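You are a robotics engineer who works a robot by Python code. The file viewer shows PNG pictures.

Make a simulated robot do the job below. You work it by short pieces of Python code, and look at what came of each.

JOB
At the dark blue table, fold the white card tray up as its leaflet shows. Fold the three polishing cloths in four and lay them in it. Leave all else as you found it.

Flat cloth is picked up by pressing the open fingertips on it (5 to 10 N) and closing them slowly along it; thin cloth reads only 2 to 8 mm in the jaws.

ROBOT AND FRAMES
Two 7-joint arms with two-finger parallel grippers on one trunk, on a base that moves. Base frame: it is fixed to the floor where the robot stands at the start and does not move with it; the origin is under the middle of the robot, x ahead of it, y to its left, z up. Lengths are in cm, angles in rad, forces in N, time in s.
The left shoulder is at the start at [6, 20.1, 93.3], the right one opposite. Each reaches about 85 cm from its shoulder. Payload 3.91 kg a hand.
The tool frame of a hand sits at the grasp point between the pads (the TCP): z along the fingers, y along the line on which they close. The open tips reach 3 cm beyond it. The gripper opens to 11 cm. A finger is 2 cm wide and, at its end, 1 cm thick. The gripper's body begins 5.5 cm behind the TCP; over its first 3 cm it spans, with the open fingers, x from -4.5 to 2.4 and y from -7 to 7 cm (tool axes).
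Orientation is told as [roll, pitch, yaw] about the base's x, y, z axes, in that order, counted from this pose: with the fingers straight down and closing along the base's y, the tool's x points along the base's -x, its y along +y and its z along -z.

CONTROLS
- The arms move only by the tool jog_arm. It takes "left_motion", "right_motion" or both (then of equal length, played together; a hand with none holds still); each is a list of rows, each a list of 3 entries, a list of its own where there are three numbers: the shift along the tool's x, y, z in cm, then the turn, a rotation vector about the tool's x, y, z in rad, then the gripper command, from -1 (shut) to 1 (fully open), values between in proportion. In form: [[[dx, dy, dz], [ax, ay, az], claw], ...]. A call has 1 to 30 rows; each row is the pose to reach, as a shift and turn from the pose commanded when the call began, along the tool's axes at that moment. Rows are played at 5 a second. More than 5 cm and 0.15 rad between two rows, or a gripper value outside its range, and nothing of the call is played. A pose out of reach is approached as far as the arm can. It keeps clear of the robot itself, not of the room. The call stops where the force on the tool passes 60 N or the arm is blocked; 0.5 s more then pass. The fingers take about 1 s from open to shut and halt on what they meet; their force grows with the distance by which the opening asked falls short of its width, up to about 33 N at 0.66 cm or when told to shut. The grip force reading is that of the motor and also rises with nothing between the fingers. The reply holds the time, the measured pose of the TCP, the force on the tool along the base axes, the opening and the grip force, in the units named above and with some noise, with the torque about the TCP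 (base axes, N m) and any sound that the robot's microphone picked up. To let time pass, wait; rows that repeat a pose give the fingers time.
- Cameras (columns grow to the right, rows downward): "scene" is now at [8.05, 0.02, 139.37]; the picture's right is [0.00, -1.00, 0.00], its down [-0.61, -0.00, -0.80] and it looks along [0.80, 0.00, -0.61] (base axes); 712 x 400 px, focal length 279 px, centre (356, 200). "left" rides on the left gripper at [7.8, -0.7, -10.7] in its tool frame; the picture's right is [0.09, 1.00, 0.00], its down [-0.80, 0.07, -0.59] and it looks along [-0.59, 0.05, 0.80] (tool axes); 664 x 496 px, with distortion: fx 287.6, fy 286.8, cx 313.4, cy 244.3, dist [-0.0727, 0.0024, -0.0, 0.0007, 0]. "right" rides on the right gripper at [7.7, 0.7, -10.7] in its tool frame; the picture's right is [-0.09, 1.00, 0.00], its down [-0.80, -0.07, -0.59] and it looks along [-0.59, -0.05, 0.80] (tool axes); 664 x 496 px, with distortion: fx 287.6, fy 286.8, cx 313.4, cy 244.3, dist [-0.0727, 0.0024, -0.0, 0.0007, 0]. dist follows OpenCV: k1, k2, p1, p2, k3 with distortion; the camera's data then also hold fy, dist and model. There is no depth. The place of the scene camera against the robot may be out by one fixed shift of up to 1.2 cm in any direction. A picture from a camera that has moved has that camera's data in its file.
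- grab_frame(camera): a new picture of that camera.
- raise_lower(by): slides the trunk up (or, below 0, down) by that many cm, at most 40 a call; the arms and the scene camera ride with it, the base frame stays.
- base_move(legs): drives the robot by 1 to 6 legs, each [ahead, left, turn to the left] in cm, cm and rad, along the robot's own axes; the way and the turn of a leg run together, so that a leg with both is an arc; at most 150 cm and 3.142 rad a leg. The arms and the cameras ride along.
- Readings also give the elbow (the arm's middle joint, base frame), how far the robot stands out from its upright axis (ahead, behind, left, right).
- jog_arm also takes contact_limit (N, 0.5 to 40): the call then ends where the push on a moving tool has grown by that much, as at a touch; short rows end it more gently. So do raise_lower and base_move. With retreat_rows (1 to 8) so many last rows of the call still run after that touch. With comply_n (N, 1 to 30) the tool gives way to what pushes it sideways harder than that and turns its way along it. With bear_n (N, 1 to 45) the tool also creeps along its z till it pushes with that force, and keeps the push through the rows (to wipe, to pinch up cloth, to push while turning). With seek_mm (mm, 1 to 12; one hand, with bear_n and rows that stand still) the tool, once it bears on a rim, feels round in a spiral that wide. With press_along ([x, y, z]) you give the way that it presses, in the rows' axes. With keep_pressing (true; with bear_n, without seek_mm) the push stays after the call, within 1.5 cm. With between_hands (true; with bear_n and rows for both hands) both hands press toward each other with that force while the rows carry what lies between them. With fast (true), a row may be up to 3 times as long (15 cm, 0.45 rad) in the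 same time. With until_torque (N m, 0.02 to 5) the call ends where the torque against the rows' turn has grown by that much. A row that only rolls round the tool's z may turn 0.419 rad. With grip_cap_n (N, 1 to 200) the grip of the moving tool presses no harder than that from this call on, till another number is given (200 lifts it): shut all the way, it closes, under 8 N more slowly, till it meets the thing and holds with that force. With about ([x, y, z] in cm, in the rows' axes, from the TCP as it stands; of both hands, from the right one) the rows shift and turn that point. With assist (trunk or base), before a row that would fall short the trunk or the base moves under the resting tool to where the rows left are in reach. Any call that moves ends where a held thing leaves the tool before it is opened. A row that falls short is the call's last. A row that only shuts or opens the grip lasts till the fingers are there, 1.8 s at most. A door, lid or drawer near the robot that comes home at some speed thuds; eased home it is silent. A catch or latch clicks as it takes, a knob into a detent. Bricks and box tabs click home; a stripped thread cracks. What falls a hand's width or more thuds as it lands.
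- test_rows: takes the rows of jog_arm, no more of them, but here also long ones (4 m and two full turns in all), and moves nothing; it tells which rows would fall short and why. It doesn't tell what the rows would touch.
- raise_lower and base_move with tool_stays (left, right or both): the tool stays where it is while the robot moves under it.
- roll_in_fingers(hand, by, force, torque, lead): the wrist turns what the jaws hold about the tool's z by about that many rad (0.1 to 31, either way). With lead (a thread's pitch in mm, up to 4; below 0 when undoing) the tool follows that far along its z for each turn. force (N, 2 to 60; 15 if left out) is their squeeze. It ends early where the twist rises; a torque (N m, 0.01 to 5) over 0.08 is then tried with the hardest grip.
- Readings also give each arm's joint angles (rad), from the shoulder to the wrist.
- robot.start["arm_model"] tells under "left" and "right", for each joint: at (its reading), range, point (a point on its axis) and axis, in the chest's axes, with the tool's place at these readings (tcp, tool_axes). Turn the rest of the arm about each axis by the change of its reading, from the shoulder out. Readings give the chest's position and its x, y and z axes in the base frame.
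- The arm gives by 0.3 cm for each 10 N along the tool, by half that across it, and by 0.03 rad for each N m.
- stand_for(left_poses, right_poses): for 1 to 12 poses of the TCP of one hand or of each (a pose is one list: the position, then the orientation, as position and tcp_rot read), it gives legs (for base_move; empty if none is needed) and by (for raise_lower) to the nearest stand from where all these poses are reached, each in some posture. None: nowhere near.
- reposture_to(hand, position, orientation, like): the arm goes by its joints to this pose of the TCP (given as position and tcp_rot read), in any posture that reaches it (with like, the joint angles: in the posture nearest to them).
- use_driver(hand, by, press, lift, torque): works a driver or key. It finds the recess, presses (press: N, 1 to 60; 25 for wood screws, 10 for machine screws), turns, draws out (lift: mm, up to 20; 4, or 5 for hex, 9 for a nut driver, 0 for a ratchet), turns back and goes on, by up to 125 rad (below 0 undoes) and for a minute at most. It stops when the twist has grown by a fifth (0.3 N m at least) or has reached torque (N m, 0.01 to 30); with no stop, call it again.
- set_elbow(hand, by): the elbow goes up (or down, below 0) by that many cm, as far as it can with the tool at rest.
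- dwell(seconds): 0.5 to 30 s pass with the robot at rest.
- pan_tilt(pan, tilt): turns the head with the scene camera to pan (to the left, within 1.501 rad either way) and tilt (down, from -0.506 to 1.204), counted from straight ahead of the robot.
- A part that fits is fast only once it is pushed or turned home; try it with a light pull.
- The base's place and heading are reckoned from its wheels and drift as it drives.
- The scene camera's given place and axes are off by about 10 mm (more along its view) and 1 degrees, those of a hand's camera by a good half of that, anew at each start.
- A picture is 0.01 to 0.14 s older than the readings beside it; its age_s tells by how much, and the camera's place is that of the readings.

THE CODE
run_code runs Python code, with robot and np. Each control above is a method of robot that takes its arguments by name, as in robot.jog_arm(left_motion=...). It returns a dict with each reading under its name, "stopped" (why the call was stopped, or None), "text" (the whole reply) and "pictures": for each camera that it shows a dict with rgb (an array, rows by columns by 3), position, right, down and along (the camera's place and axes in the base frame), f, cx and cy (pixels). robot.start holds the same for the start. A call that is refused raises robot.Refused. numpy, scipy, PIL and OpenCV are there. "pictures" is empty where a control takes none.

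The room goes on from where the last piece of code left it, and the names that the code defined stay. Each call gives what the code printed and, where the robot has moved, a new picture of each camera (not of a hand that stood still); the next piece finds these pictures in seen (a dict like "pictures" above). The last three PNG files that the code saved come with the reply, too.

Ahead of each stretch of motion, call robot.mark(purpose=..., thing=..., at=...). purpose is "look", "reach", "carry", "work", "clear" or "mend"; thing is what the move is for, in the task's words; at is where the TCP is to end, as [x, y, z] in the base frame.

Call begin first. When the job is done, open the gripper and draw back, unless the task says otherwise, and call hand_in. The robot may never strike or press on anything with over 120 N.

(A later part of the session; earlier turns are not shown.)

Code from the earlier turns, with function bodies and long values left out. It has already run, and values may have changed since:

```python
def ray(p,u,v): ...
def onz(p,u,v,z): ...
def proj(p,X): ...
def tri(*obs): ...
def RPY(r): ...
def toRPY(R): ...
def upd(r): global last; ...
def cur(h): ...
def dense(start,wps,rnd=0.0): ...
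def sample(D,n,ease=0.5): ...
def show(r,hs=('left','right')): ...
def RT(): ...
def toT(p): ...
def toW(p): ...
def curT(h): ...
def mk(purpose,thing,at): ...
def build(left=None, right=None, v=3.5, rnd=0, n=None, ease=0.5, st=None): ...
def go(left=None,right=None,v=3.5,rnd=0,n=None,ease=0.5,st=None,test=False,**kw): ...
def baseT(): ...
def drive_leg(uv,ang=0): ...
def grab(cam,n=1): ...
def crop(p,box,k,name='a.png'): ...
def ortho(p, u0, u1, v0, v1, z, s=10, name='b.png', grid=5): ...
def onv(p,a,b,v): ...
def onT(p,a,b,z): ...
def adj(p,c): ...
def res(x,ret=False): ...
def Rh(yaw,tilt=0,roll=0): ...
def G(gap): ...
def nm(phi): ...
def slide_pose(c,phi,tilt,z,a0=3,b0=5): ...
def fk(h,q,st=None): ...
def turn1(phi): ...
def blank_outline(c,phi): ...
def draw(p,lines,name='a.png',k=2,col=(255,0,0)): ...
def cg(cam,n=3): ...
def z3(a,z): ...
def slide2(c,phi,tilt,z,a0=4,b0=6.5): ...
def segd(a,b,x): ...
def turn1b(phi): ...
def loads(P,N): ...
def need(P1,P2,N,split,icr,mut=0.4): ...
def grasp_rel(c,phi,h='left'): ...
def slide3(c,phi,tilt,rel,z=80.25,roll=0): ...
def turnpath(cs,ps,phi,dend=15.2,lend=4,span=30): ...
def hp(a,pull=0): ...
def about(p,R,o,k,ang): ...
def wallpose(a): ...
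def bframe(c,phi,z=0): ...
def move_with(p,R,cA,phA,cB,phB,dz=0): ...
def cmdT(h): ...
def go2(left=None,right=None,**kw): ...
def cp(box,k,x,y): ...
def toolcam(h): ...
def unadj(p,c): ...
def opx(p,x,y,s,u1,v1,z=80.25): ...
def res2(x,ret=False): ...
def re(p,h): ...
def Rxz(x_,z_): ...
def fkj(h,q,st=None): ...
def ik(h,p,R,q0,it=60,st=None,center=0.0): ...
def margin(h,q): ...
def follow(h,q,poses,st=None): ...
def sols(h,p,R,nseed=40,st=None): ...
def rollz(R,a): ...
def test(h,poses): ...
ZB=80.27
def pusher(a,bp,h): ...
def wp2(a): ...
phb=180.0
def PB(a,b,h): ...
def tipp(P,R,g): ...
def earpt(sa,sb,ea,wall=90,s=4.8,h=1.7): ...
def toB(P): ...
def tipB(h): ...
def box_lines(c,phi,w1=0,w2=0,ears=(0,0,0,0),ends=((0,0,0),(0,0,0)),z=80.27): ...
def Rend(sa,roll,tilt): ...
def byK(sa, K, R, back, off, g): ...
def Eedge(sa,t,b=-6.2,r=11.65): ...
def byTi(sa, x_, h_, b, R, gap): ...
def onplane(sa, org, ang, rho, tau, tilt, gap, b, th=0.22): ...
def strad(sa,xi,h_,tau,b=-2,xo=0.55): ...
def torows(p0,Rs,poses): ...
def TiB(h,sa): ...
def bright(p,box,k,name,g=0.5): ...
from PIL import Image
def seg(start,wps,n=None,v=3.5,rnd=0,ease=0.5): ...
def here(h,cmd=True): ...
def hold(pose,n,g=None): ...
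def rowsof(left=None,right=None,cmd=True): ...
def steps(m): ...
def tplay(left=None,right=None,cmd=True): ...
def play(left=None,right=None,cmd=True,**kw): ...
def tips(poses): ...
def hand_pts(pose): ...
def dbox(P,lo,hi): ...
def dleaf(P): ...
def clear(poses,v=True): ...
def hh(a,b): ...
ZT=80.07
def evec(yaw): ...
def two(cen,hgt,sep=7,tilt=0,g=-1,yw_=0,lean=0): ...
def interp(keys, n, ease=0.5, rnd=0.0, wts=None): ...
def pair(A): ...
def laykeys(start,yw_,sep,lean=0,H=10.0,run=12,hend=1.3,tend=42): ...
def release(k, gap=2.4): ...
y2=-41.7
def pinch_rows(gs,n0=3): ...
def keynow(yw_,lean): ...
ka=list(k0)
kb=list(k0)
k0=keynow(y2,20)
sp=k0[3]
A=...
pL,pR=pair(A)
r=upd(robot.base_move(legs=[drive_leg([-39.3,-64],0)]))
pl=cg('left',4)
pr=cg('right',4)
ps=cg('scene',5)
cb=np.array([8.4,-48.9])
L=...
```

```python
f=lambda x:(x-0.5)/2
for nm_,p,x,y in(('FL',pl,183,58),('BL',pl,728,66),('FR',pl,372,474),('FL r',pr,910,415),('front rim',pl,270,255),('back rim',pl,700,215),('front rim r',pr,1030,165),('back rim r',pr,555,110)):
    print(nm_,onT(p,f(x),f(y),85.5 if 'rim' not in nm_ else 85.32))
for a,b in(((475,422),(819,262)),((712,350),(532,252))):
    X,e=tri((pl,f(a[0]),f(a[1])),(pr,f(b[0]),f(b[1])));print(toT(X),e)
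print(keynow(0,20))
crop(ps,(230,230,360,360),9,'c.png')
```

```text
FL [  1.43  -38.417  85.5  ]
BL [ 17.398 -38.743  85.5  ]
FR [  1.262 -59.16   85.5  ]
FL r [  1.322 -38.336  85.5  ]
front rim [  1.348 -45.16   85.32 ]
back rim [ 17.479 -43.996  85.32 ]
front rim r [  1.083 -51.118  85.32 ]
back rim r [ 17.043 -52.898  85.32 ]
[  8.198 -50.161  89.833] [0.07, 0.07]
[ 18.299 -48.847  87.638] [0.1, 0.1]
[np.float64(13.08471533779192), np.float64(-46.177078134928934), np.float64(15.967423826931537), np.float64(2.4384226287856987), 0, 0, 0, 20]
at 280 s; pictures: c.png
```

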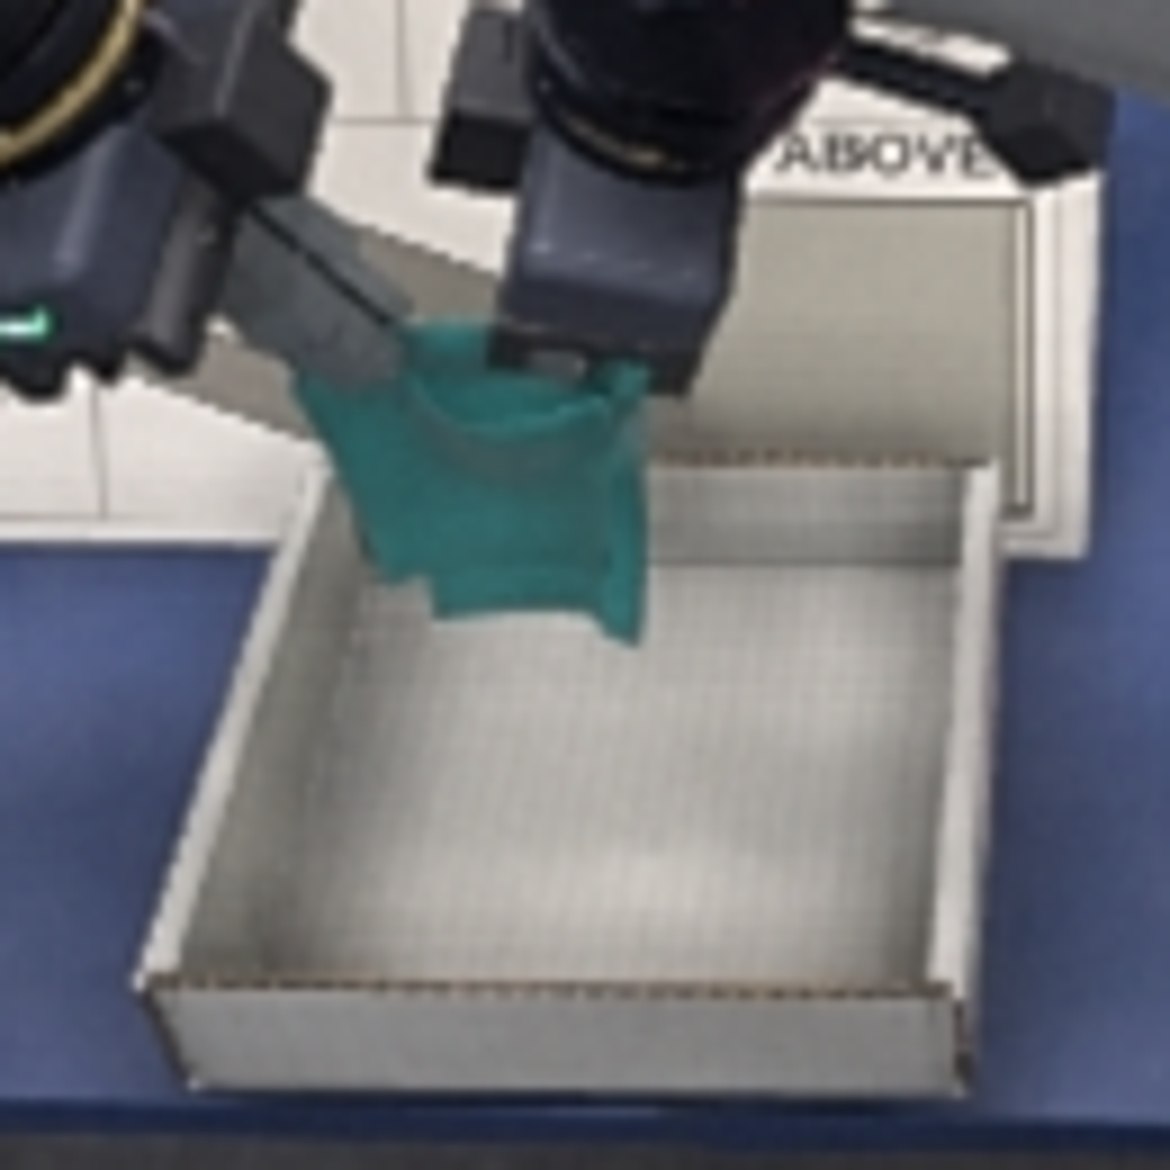

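```python
cb=np.array([9.25,-48.9]);phb=179.3
OFF=np.array([0.85,-0.6,0])
def hand_pts(pose):
    p,R,g=pose;gap=(g+1)*5.5;pts=[]
    for x in np.linspace(-2.4,2.4,5):
        for y in np.linspace(-7,7,15):
            for z in(-5.5,-7,-8.5): pts.append([x,y,z])
    for y in np.linspace(-3,3,4):
        for z in(-5.5,-8.5,-11): pts.append([-4.5,y,z])
    for z in np.linspace(-8.5,-22,8):
        for a in np.linspace(0,2*np.pi,12,endpoint=False): pts.append([4.6*np.cos(a),4.6*np.sin(a),z])
    for x in(6.2,9.4):
        for y in(-2.3,2.3):
            for z in(-9.2,-12.6): pts.append([x,y,z])
    nb=len(pts)
    for s_ in(1,-1):
        for x in(-1,0,1):
            for z,t in((3,1.0),(2,1.0),(1.2,1.0),(0.6,1.6),(0,1.6),(-0.7,1.65),(-1.4,1.7),(-2.1,1.75),(-3,1.85),(-4,1.9),(-5.5,2.0)):
                pts+=[[x,s_*gap/2,z],[x,s_*(gap/2+t),z]]
    return np.array(pts)@R.T+p,nb
def dtray(P):
    n_,m_=nm(phb);Q=np.stack([(P[:,:2]-cb)@n_,(P[:,:2]-cb)@m_,P[:,2]-ZB],1)
    return np.min([dbox(Q,[-10.3,7.85,-.2],[10.3,8.05,5.1]),dbox(Q,[-10.3,-8.05,-.2],[10.3,-7.85,5.1]),dbox(Q,[9.35,-8,-.2],[10.35,8,5.3]),dbox(Q,[-10.35,-8,-.2],[-9.35,8,5.3])],0)
def clear(poses,v=True):
    o=[]
    for ps_ in poses:
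        P,nb=hand_pts(ps_);Q=P-OFF
        dt=dbox(Q,[0.3,-133,77],[75,0.2,80.07])
        o.append([dt[:nb].min(),dt[nb:].min(),dleaf(Q).min(),dtray(P).min()])
    o=np.array(o)
    if v: print('body-table %.1f  fingers-table %.1f  leaflet %.1f  tray %.1f'%tuple(o.min(0)),o.argmin(0))
    return o
def traykeys(vc,sp,dh=0.0):
    u0=cb[0]-8.0
    return [[u0+x,vc,h_,sp,t,0,0,20] for x,h_,t in((-7.5,13.0,-14),(-4.5,12.0,-20),(-1,10.5,-22),(3.5,7.9,-22),(7,5.6+dh*0.4,-18),(9.6,3.8+dh*0.8,-14),(10.6,2.6+dh,-12),(10.8,1.6+dh,-12))]
k0=keynow(0,20);k0[4]=10;sp=2.3;vc=-45.5
KT=traykeys(vc,sp)
A1=interp([k0,[0,vc,15.2,sp,-4,0,0,20],[-5.5,vc,14.3,sp,-11,0,0,20],KT[0]],12,ease=0.9,rnd=1)
A2=interp(KT,22,ease=0.6,rnd=1.0)
for A in(A1,A2):
    pL,pR=pair(A);clear(pL);clear(pR)
pL,pR=pair(np.vstack([A1,A2[1::2]]));tplay(left=pL,right=pR,cmd=False)
L=box_lines(cb,phb,90,90,(90,90,90,90),((90,90,90),(90,90,90)))+[np.array([(0.3,0.2,80.07),(0.3,-90,80.07)])+OFF,np.array([(31.9,-18.7,106.5),(17,-18.7,80.1),(17,-60.7,80.1),(31.9,-60.7,106.5)])+OFF]
draw(pl,L,'a.png',2);draw(pr,L,'b.png',2)
```

```text
body-table 18.3  fingers-table 14.0  leaflet 11.4  tray 9.4 [11 11  0  7]
body-table 18.3  fingers-table 14.0  leaflet 11.4  tray 9.4 [11 11  0  7]
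body-table 7.2  fingers-table 1.1  leaflet 1.3  tray 0.9 [21 21 21 21]
body-table 7.2  fingers-table 1.1  leaflet 1.3  tray 2.4 [21 21 21 21]
{'left_motion': (23, np.float64(2.75), np.float64(0.05)), 'right_motion': (23, np.float64(2.75), np.float64(0.05))}
every row is in reach
at 280 s; pictures: scene, a.png, b.png
```

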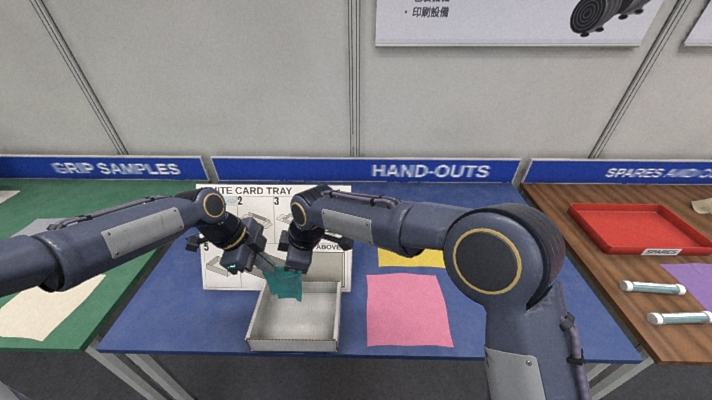

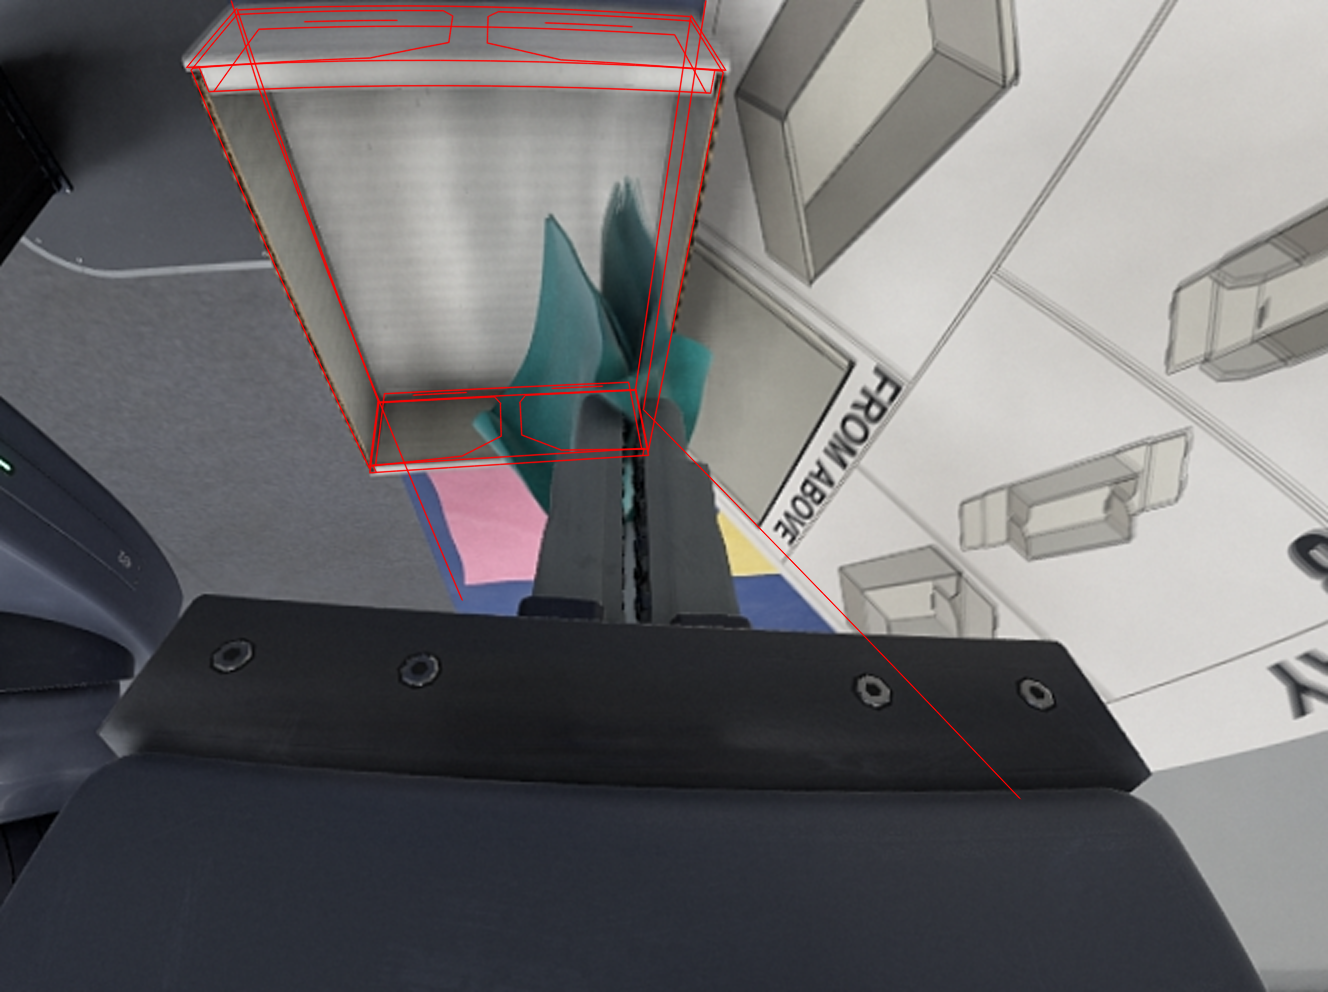

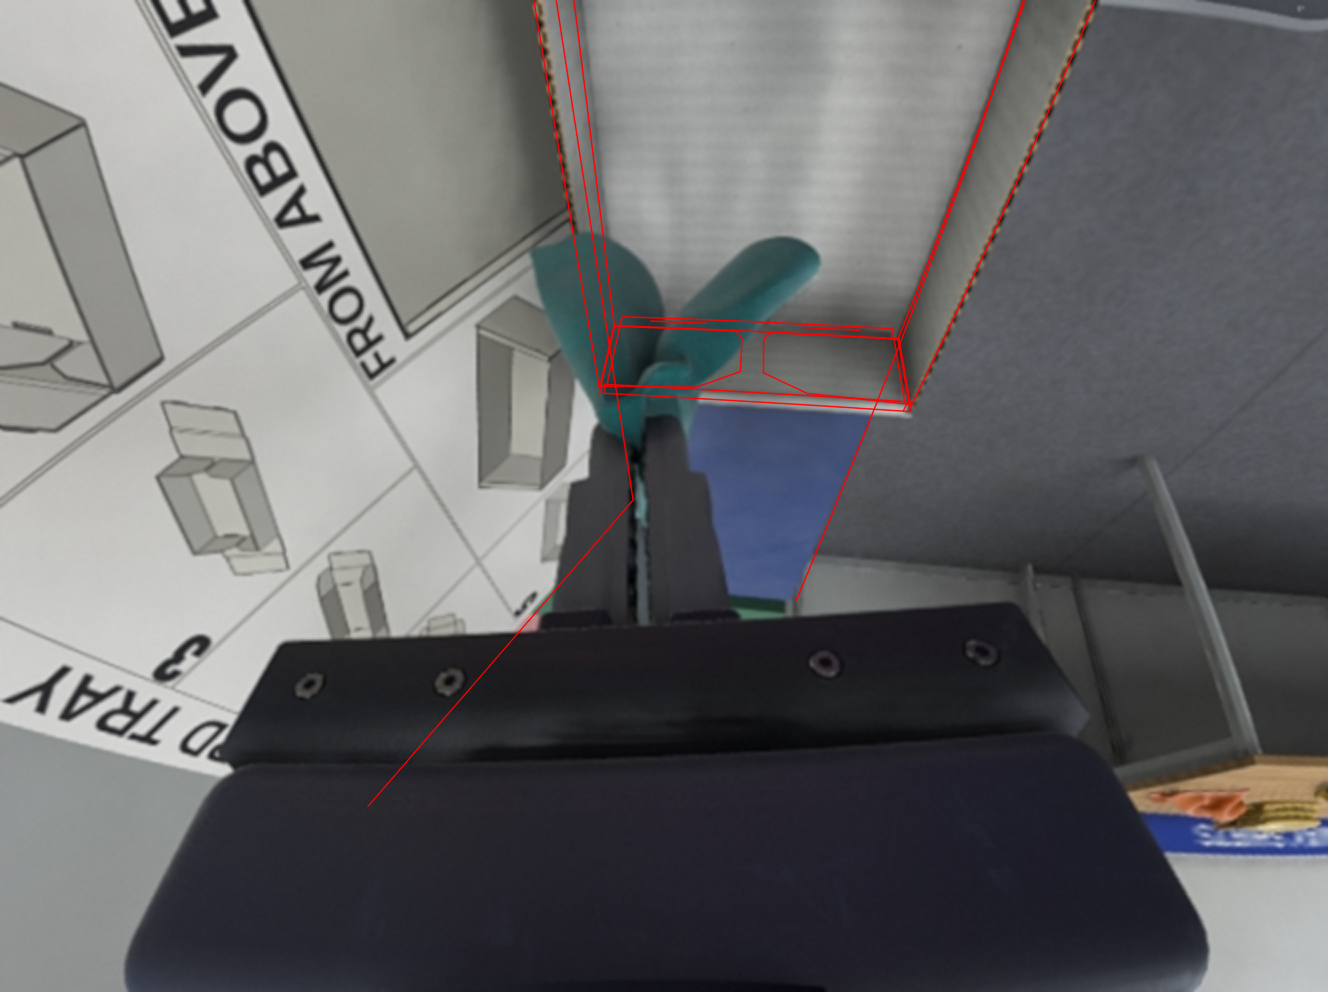

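```python
print(np.round(A2[:,[0,2,4]],1).tolist())
pL,pR=pair(np.vstack([A1,A2[:12]]))
mk('carry','teal polishing cloth (into the tray)',pair(A2[-1:])[0][0][0])
r=play(left=pL,right=pR,cmd=False)
pl=cg('left',4);pr=cg('right',4);ps=cg('scene',5)
crop(pl,(100,20,560,330),3,'a.png');crop(pr,(100,20,560,330),3,'b.png');crop(ps,(230,250,360,380),8,'c.png')
```

```text
[[-5.8, 12.9, -14.8], [-5.3, 12.7, -15.9], [-4.7, 12.5, -17.2], [-3.9, 12.2, -18.7], [-3.0, 11.9, -20.0], [-2.0, 11.5, -20.7], [-0.9, 11.0, -21.3], [0.2, 10.5, -21.9], [1.4, 9.8, -22.0], [2.6, 9.2, -22.0], [3.8, 8.5, -22.0], [5.0, 7.8, -21.6], [6.1, 7.0, -20.5], [7.2, 6.3, -19.2], [8.2, 5.6, -18.0], [9.1, 5.0, -16.6], [10.0, 4.4, -15.3], [10.7, 3.8, -14.1], [11.3, 3.2, -13.0], [11.7, 2.6, -12.4], [11.9, 2.1, -12.1], [12.0, 1.6, -12.0]]
t 285.5 stopped: None
  left T [  6.002 -42.097  90.44 ] rpyT [-0.398 -0.323 -1.437] F [ 0.304 -0.397  0.1  ] gap 0.29 32.9 q [0.494, 0.747, 0.543, 1.524, -0.353, 1.332, -1.3]
  right T [  6.002 -48.774  90.42 ] rpyT [ 0.4   -0.321  1.439] F [ 0.247  0.139 -0.3  ] gap 0.27 33.3 q [-0.405, 1.129, 0.281, 1.161, -0.056, 1.164, -0.85]
  > left joints allow a turn about the tool's z of: [2.269, -5.411]
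  > right joints allow a turn about the tool's z of: [4.363, -2.618]
at 285 s; pictures: scene, right, left, a.png, b.png, c.png
```

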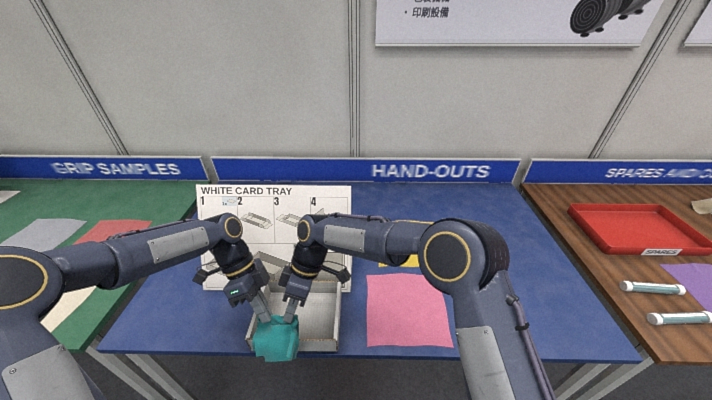

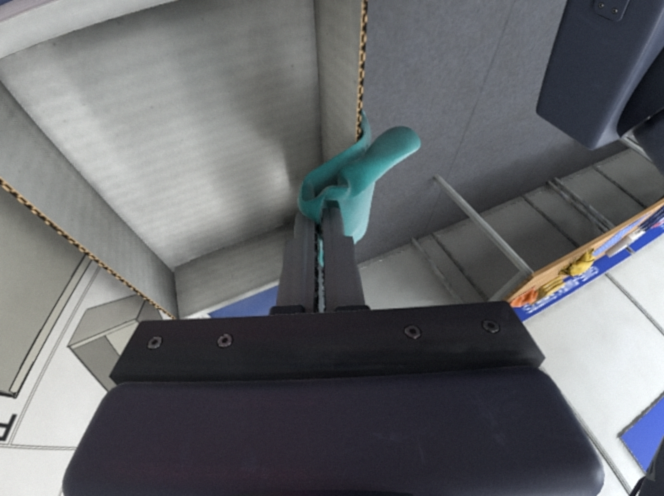

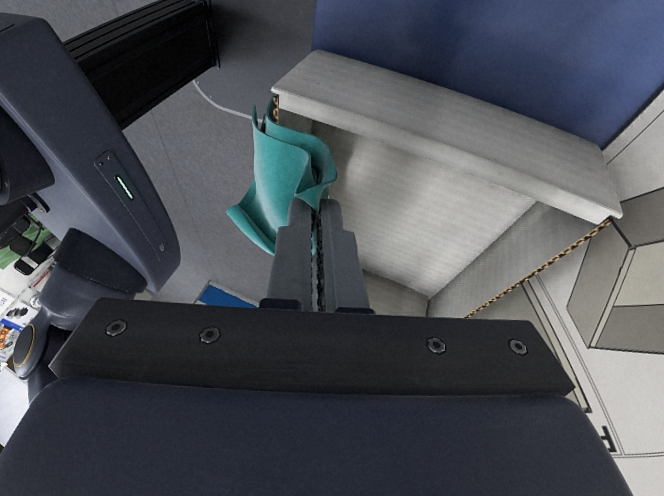

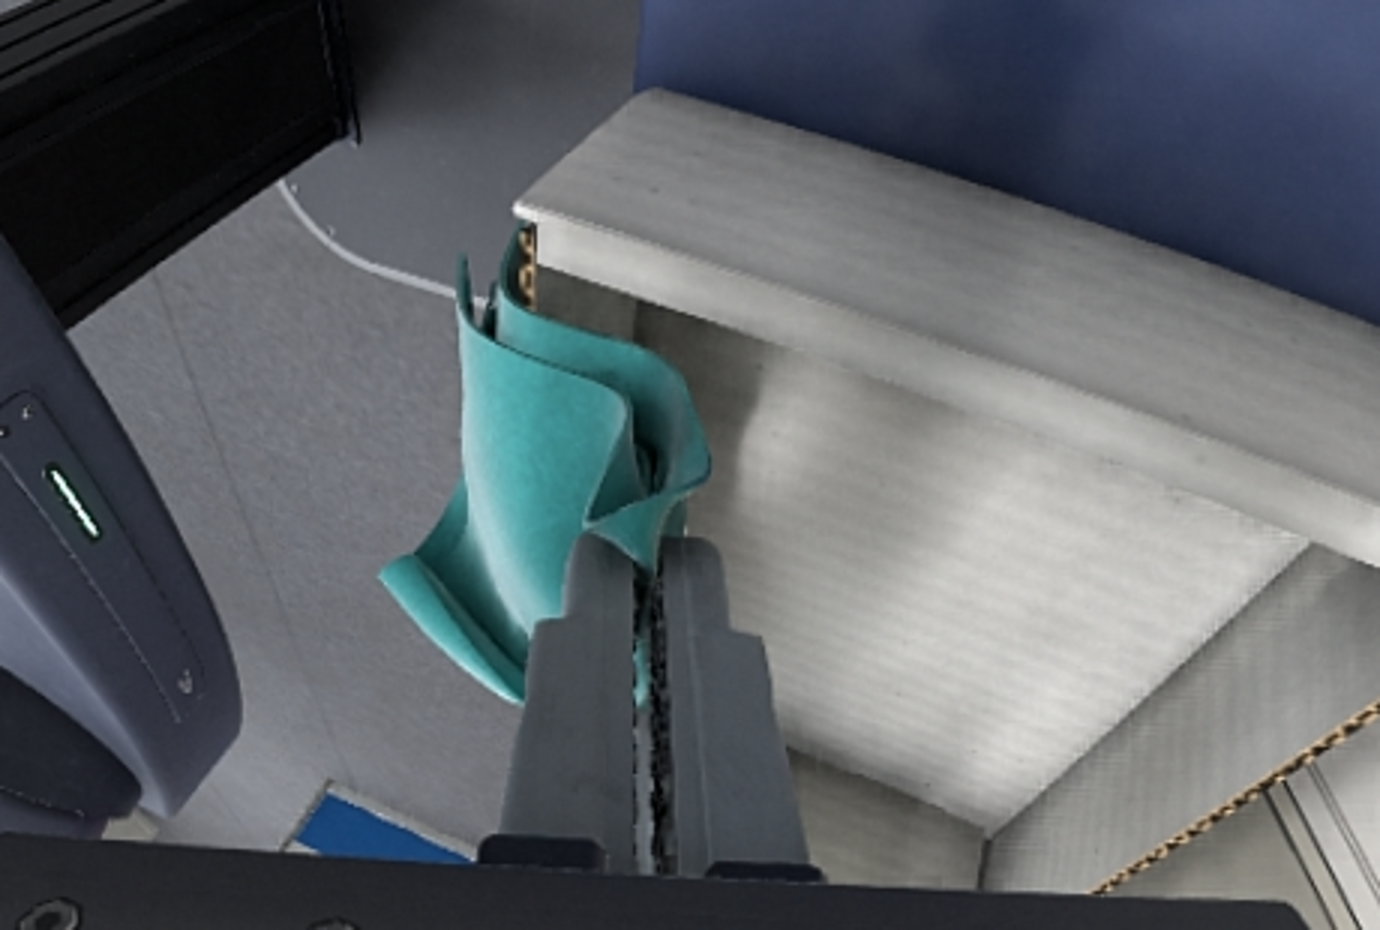

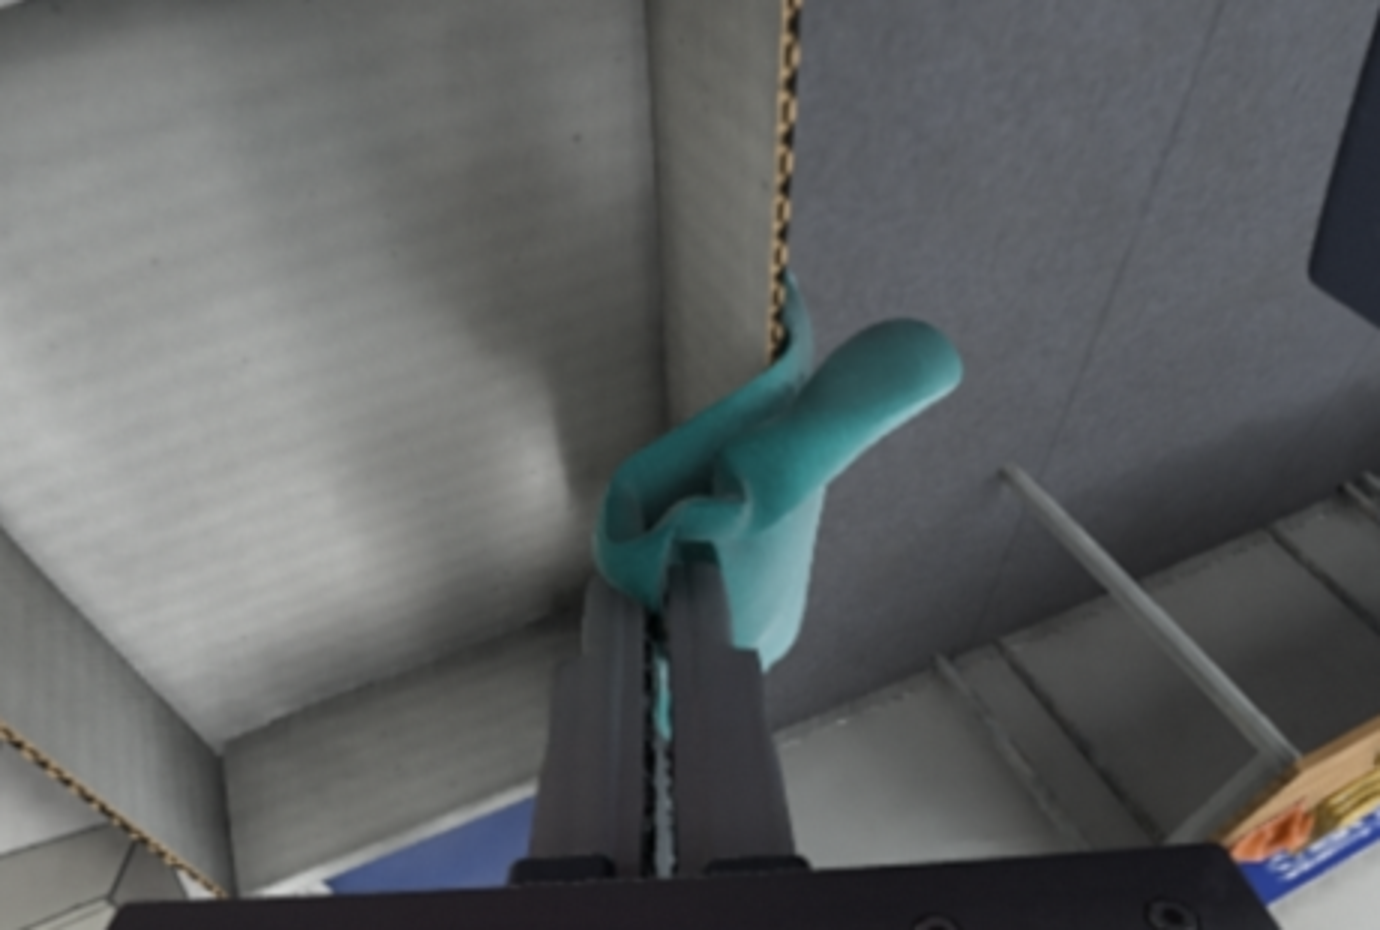

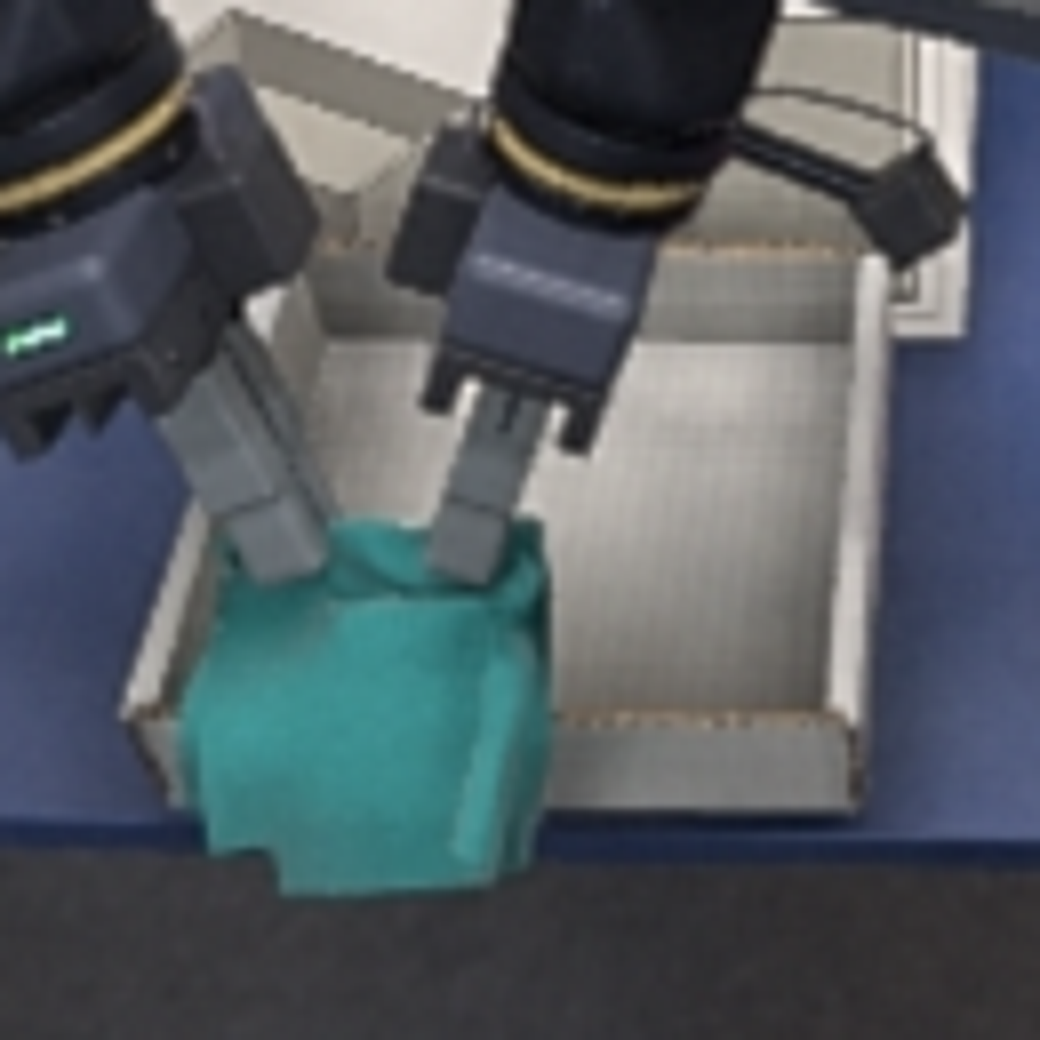

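```python
pL,pR=pair(A2[12:])
r=play(left=pL,right=pR,cmd=False)
pl=cg('left',4);pr=cg('right',4);ps=cg('scene',5)
crop(pl,(60,20,520,330),3,'a.png');crop(pr,(140,20,600,330),3,'b.png');crop(ps,(230,250,360,380),8,'c.png')
```

```text
t 287.8 stopped: None
  left T [ 12.648 -42.172  84.44 ] rpyT [-0.225 -0.344 -1.497] F [ 0.416 -0.74   0.9  ] gap 0.29 33.2 q [0.464, 0.922, 0.506, 1.37, -0.445, 1.168, -1.37]
  right T [ 12.62  -48.873  84.49 ] rpyT [ 0.22  -0.34   1.497] F [0.451 0.497 0.   ] gap 0.27 33.3 q [-0.386, 1.274, 0.229, 1.002, -0.145, 1.051, -0.949]
  > left joints allow a turn about the tool's z of: [1.92, -5.236]
  > right joints allow a turn about the tool's z of: [4.363, -2.269]
at 288 s; pictures: scene, right, left, a.png, b.png, c.png
```

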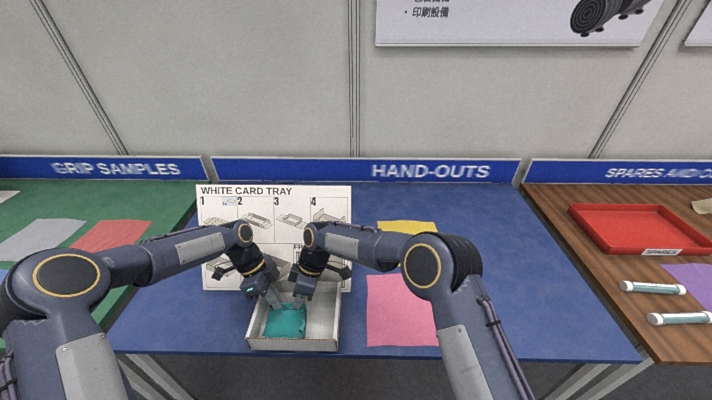

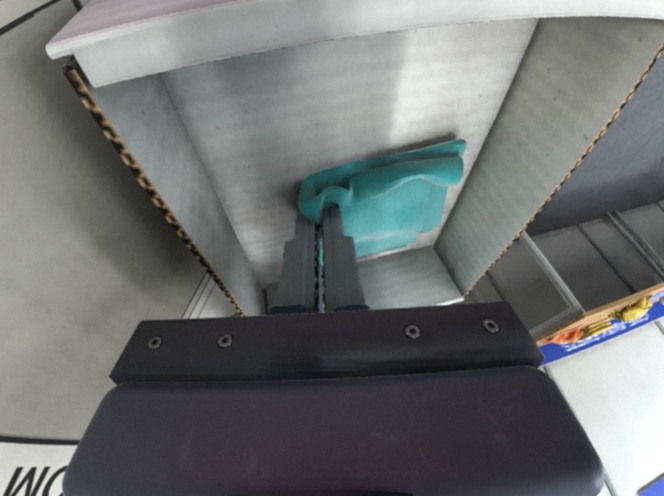

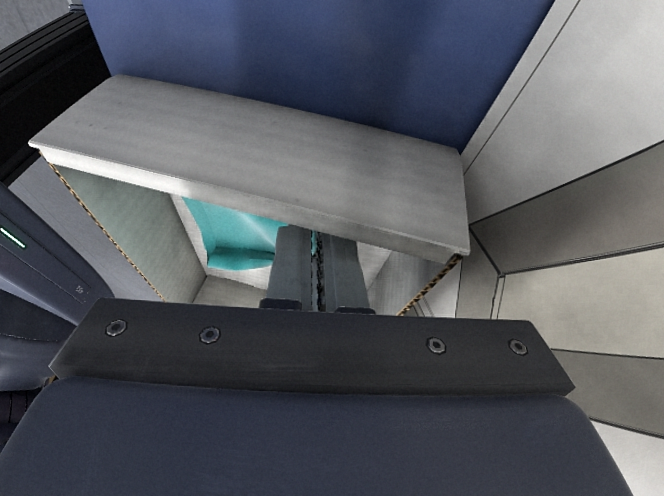

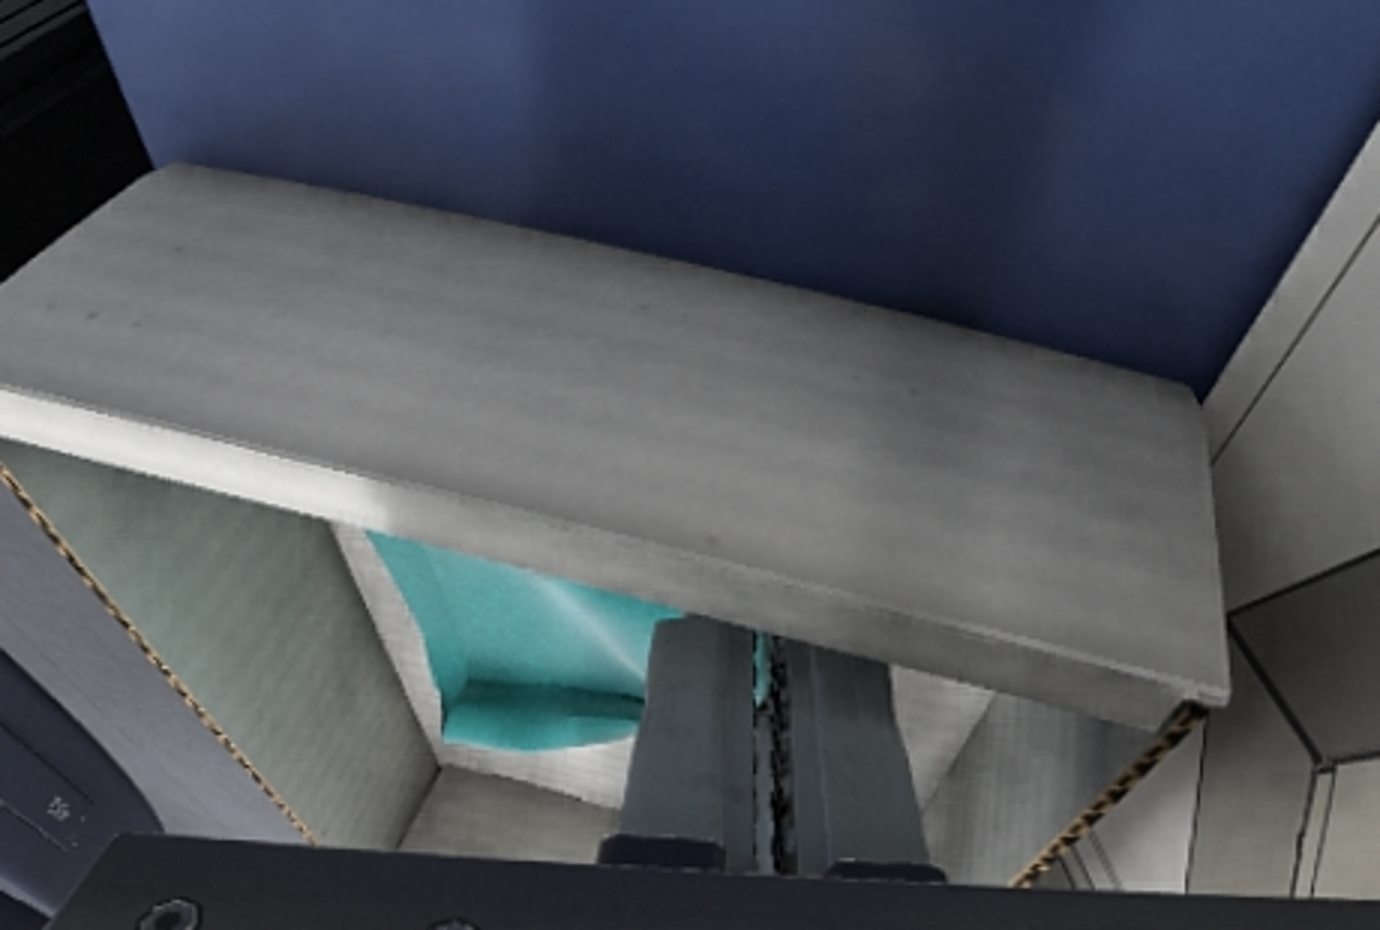

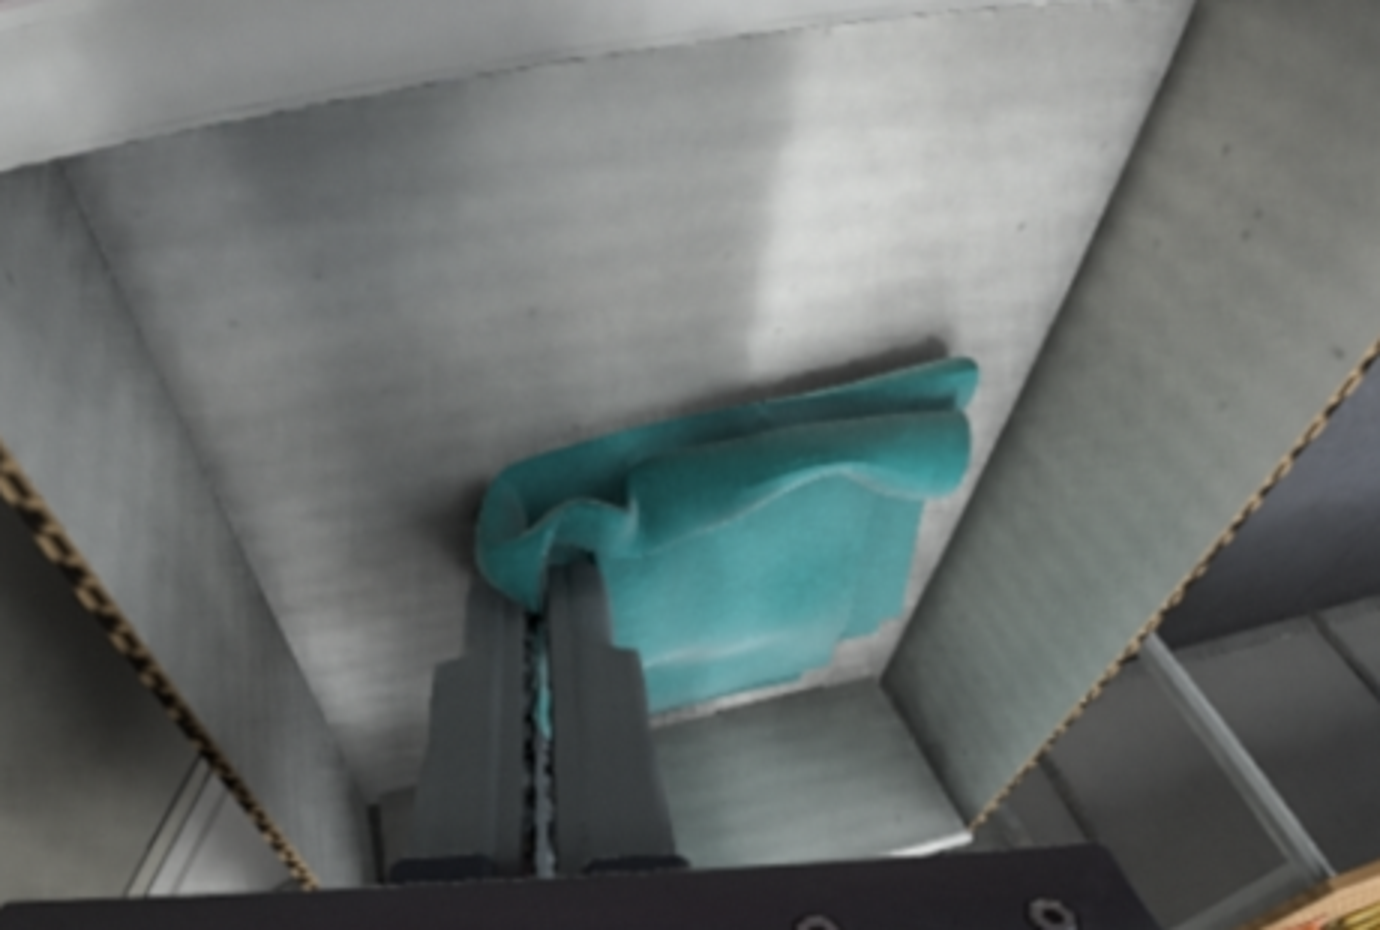

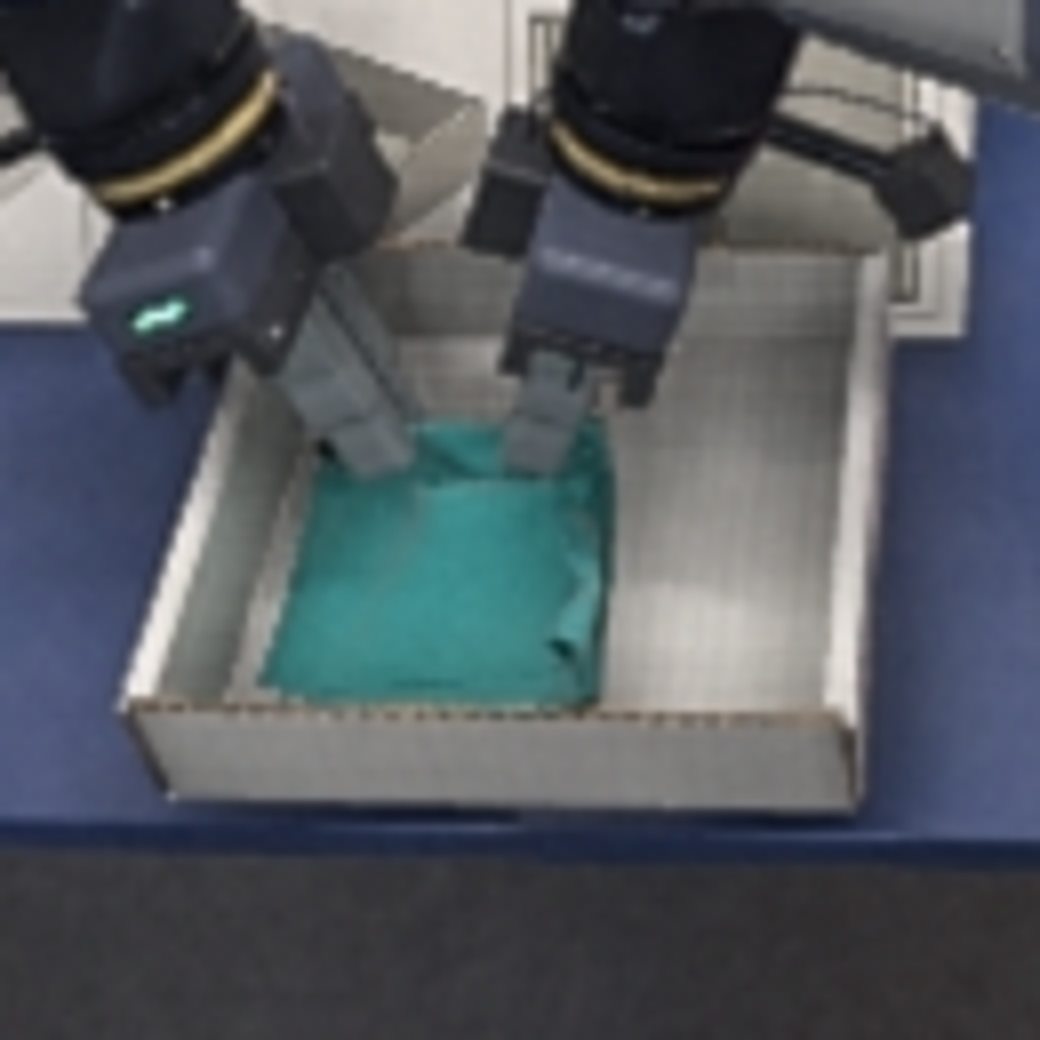

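```python
ke=np.array(KT[-1],float)
def trayrelease(ke,nxt,n):
    k1=ke.copy();k1[5]=2.6
    k2=k1.copy();k2[0]+=1.0;k2[2]+=2.2;k2[4]=-10
    k3=k2.copy();k3[0]-=0.6;k3[2]=9.0;k3[4]=-3;k3[5]=3.2
    return np.vstack([[k1,k1],interp([k1,k2,k3]+nxt,n,ease=0.6,rnd=1.2)])
hovP=[13.2,-76.6,10.5,7,0,4.2,0,0]
A=trayrelease(ke,[hovP],22)
pL,pR=pair(A);clear(pL);clear(pR);print('hand-hand',min(hh(a,b) for a,b in zip(pL,pR)))
if tplay(left=pL,right=pR,cmd=False):
    mk('reach','pink polishing cloth',pL[-1][0])
    r=play(left=pL,right=pR,cmd=False)
    pl=cg('left',5);pr=cg('right',5);ps=cg('scene',5)
    A_=ortho(pl,-3,30,-92,-60,ZT+0.1,s=22,name=None);B=ortho(pr,-3,30,-92,-60,ZT+0.1,s=22,name=None)
    Image.fromarray(np.hstack([A_,B])).save('a.png');crop(ps,(230,250,360,380),8,'c.png')
```

```text
body-table 7.2  fingers-table 0.8  leaflet 1.3  tray 0.8 [0 0 0 0]
body-table 7.2  fingers-table 0.8  leaflet 1.3  tray 1.0 [0 0 0 3]
hand-hand 1.9571088494631823
{'left_motion': (24, np.float64(2.09), np.float64(0.039)), 'right_motion': (24, np.float64(2.65), np.float64(0.039))}
every row is in reach
t 293.8 stopped: None
  left T [ 13.168 -69.764  93.54 ] rpyT [ 0.    0.   -1.57] F [ 0.112 -0.343 -0.6  ] gap 4.2 0.0 q [-0.333, 1.018, 0.398, 1.187, -0.663, 1.269, -0.684]
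  right T [ 13.146 -83.601  93.4  ] rpyT [ 0.002 -0.007  1.568] F [ 0.632  0.031 -0.2  ] gap 4.28 0.1 q [-0.091, 0.648, -0.002, 1.51, -0.396, 1.051, -1.272]
  > left joints allow a turn about the tool's z of: [2.443, -4.538]
  > right joints allow a turn about the tool's z of: [5.236, -1.92]
at 294 s; pictures: scene, right, left, a.png, c.png
```

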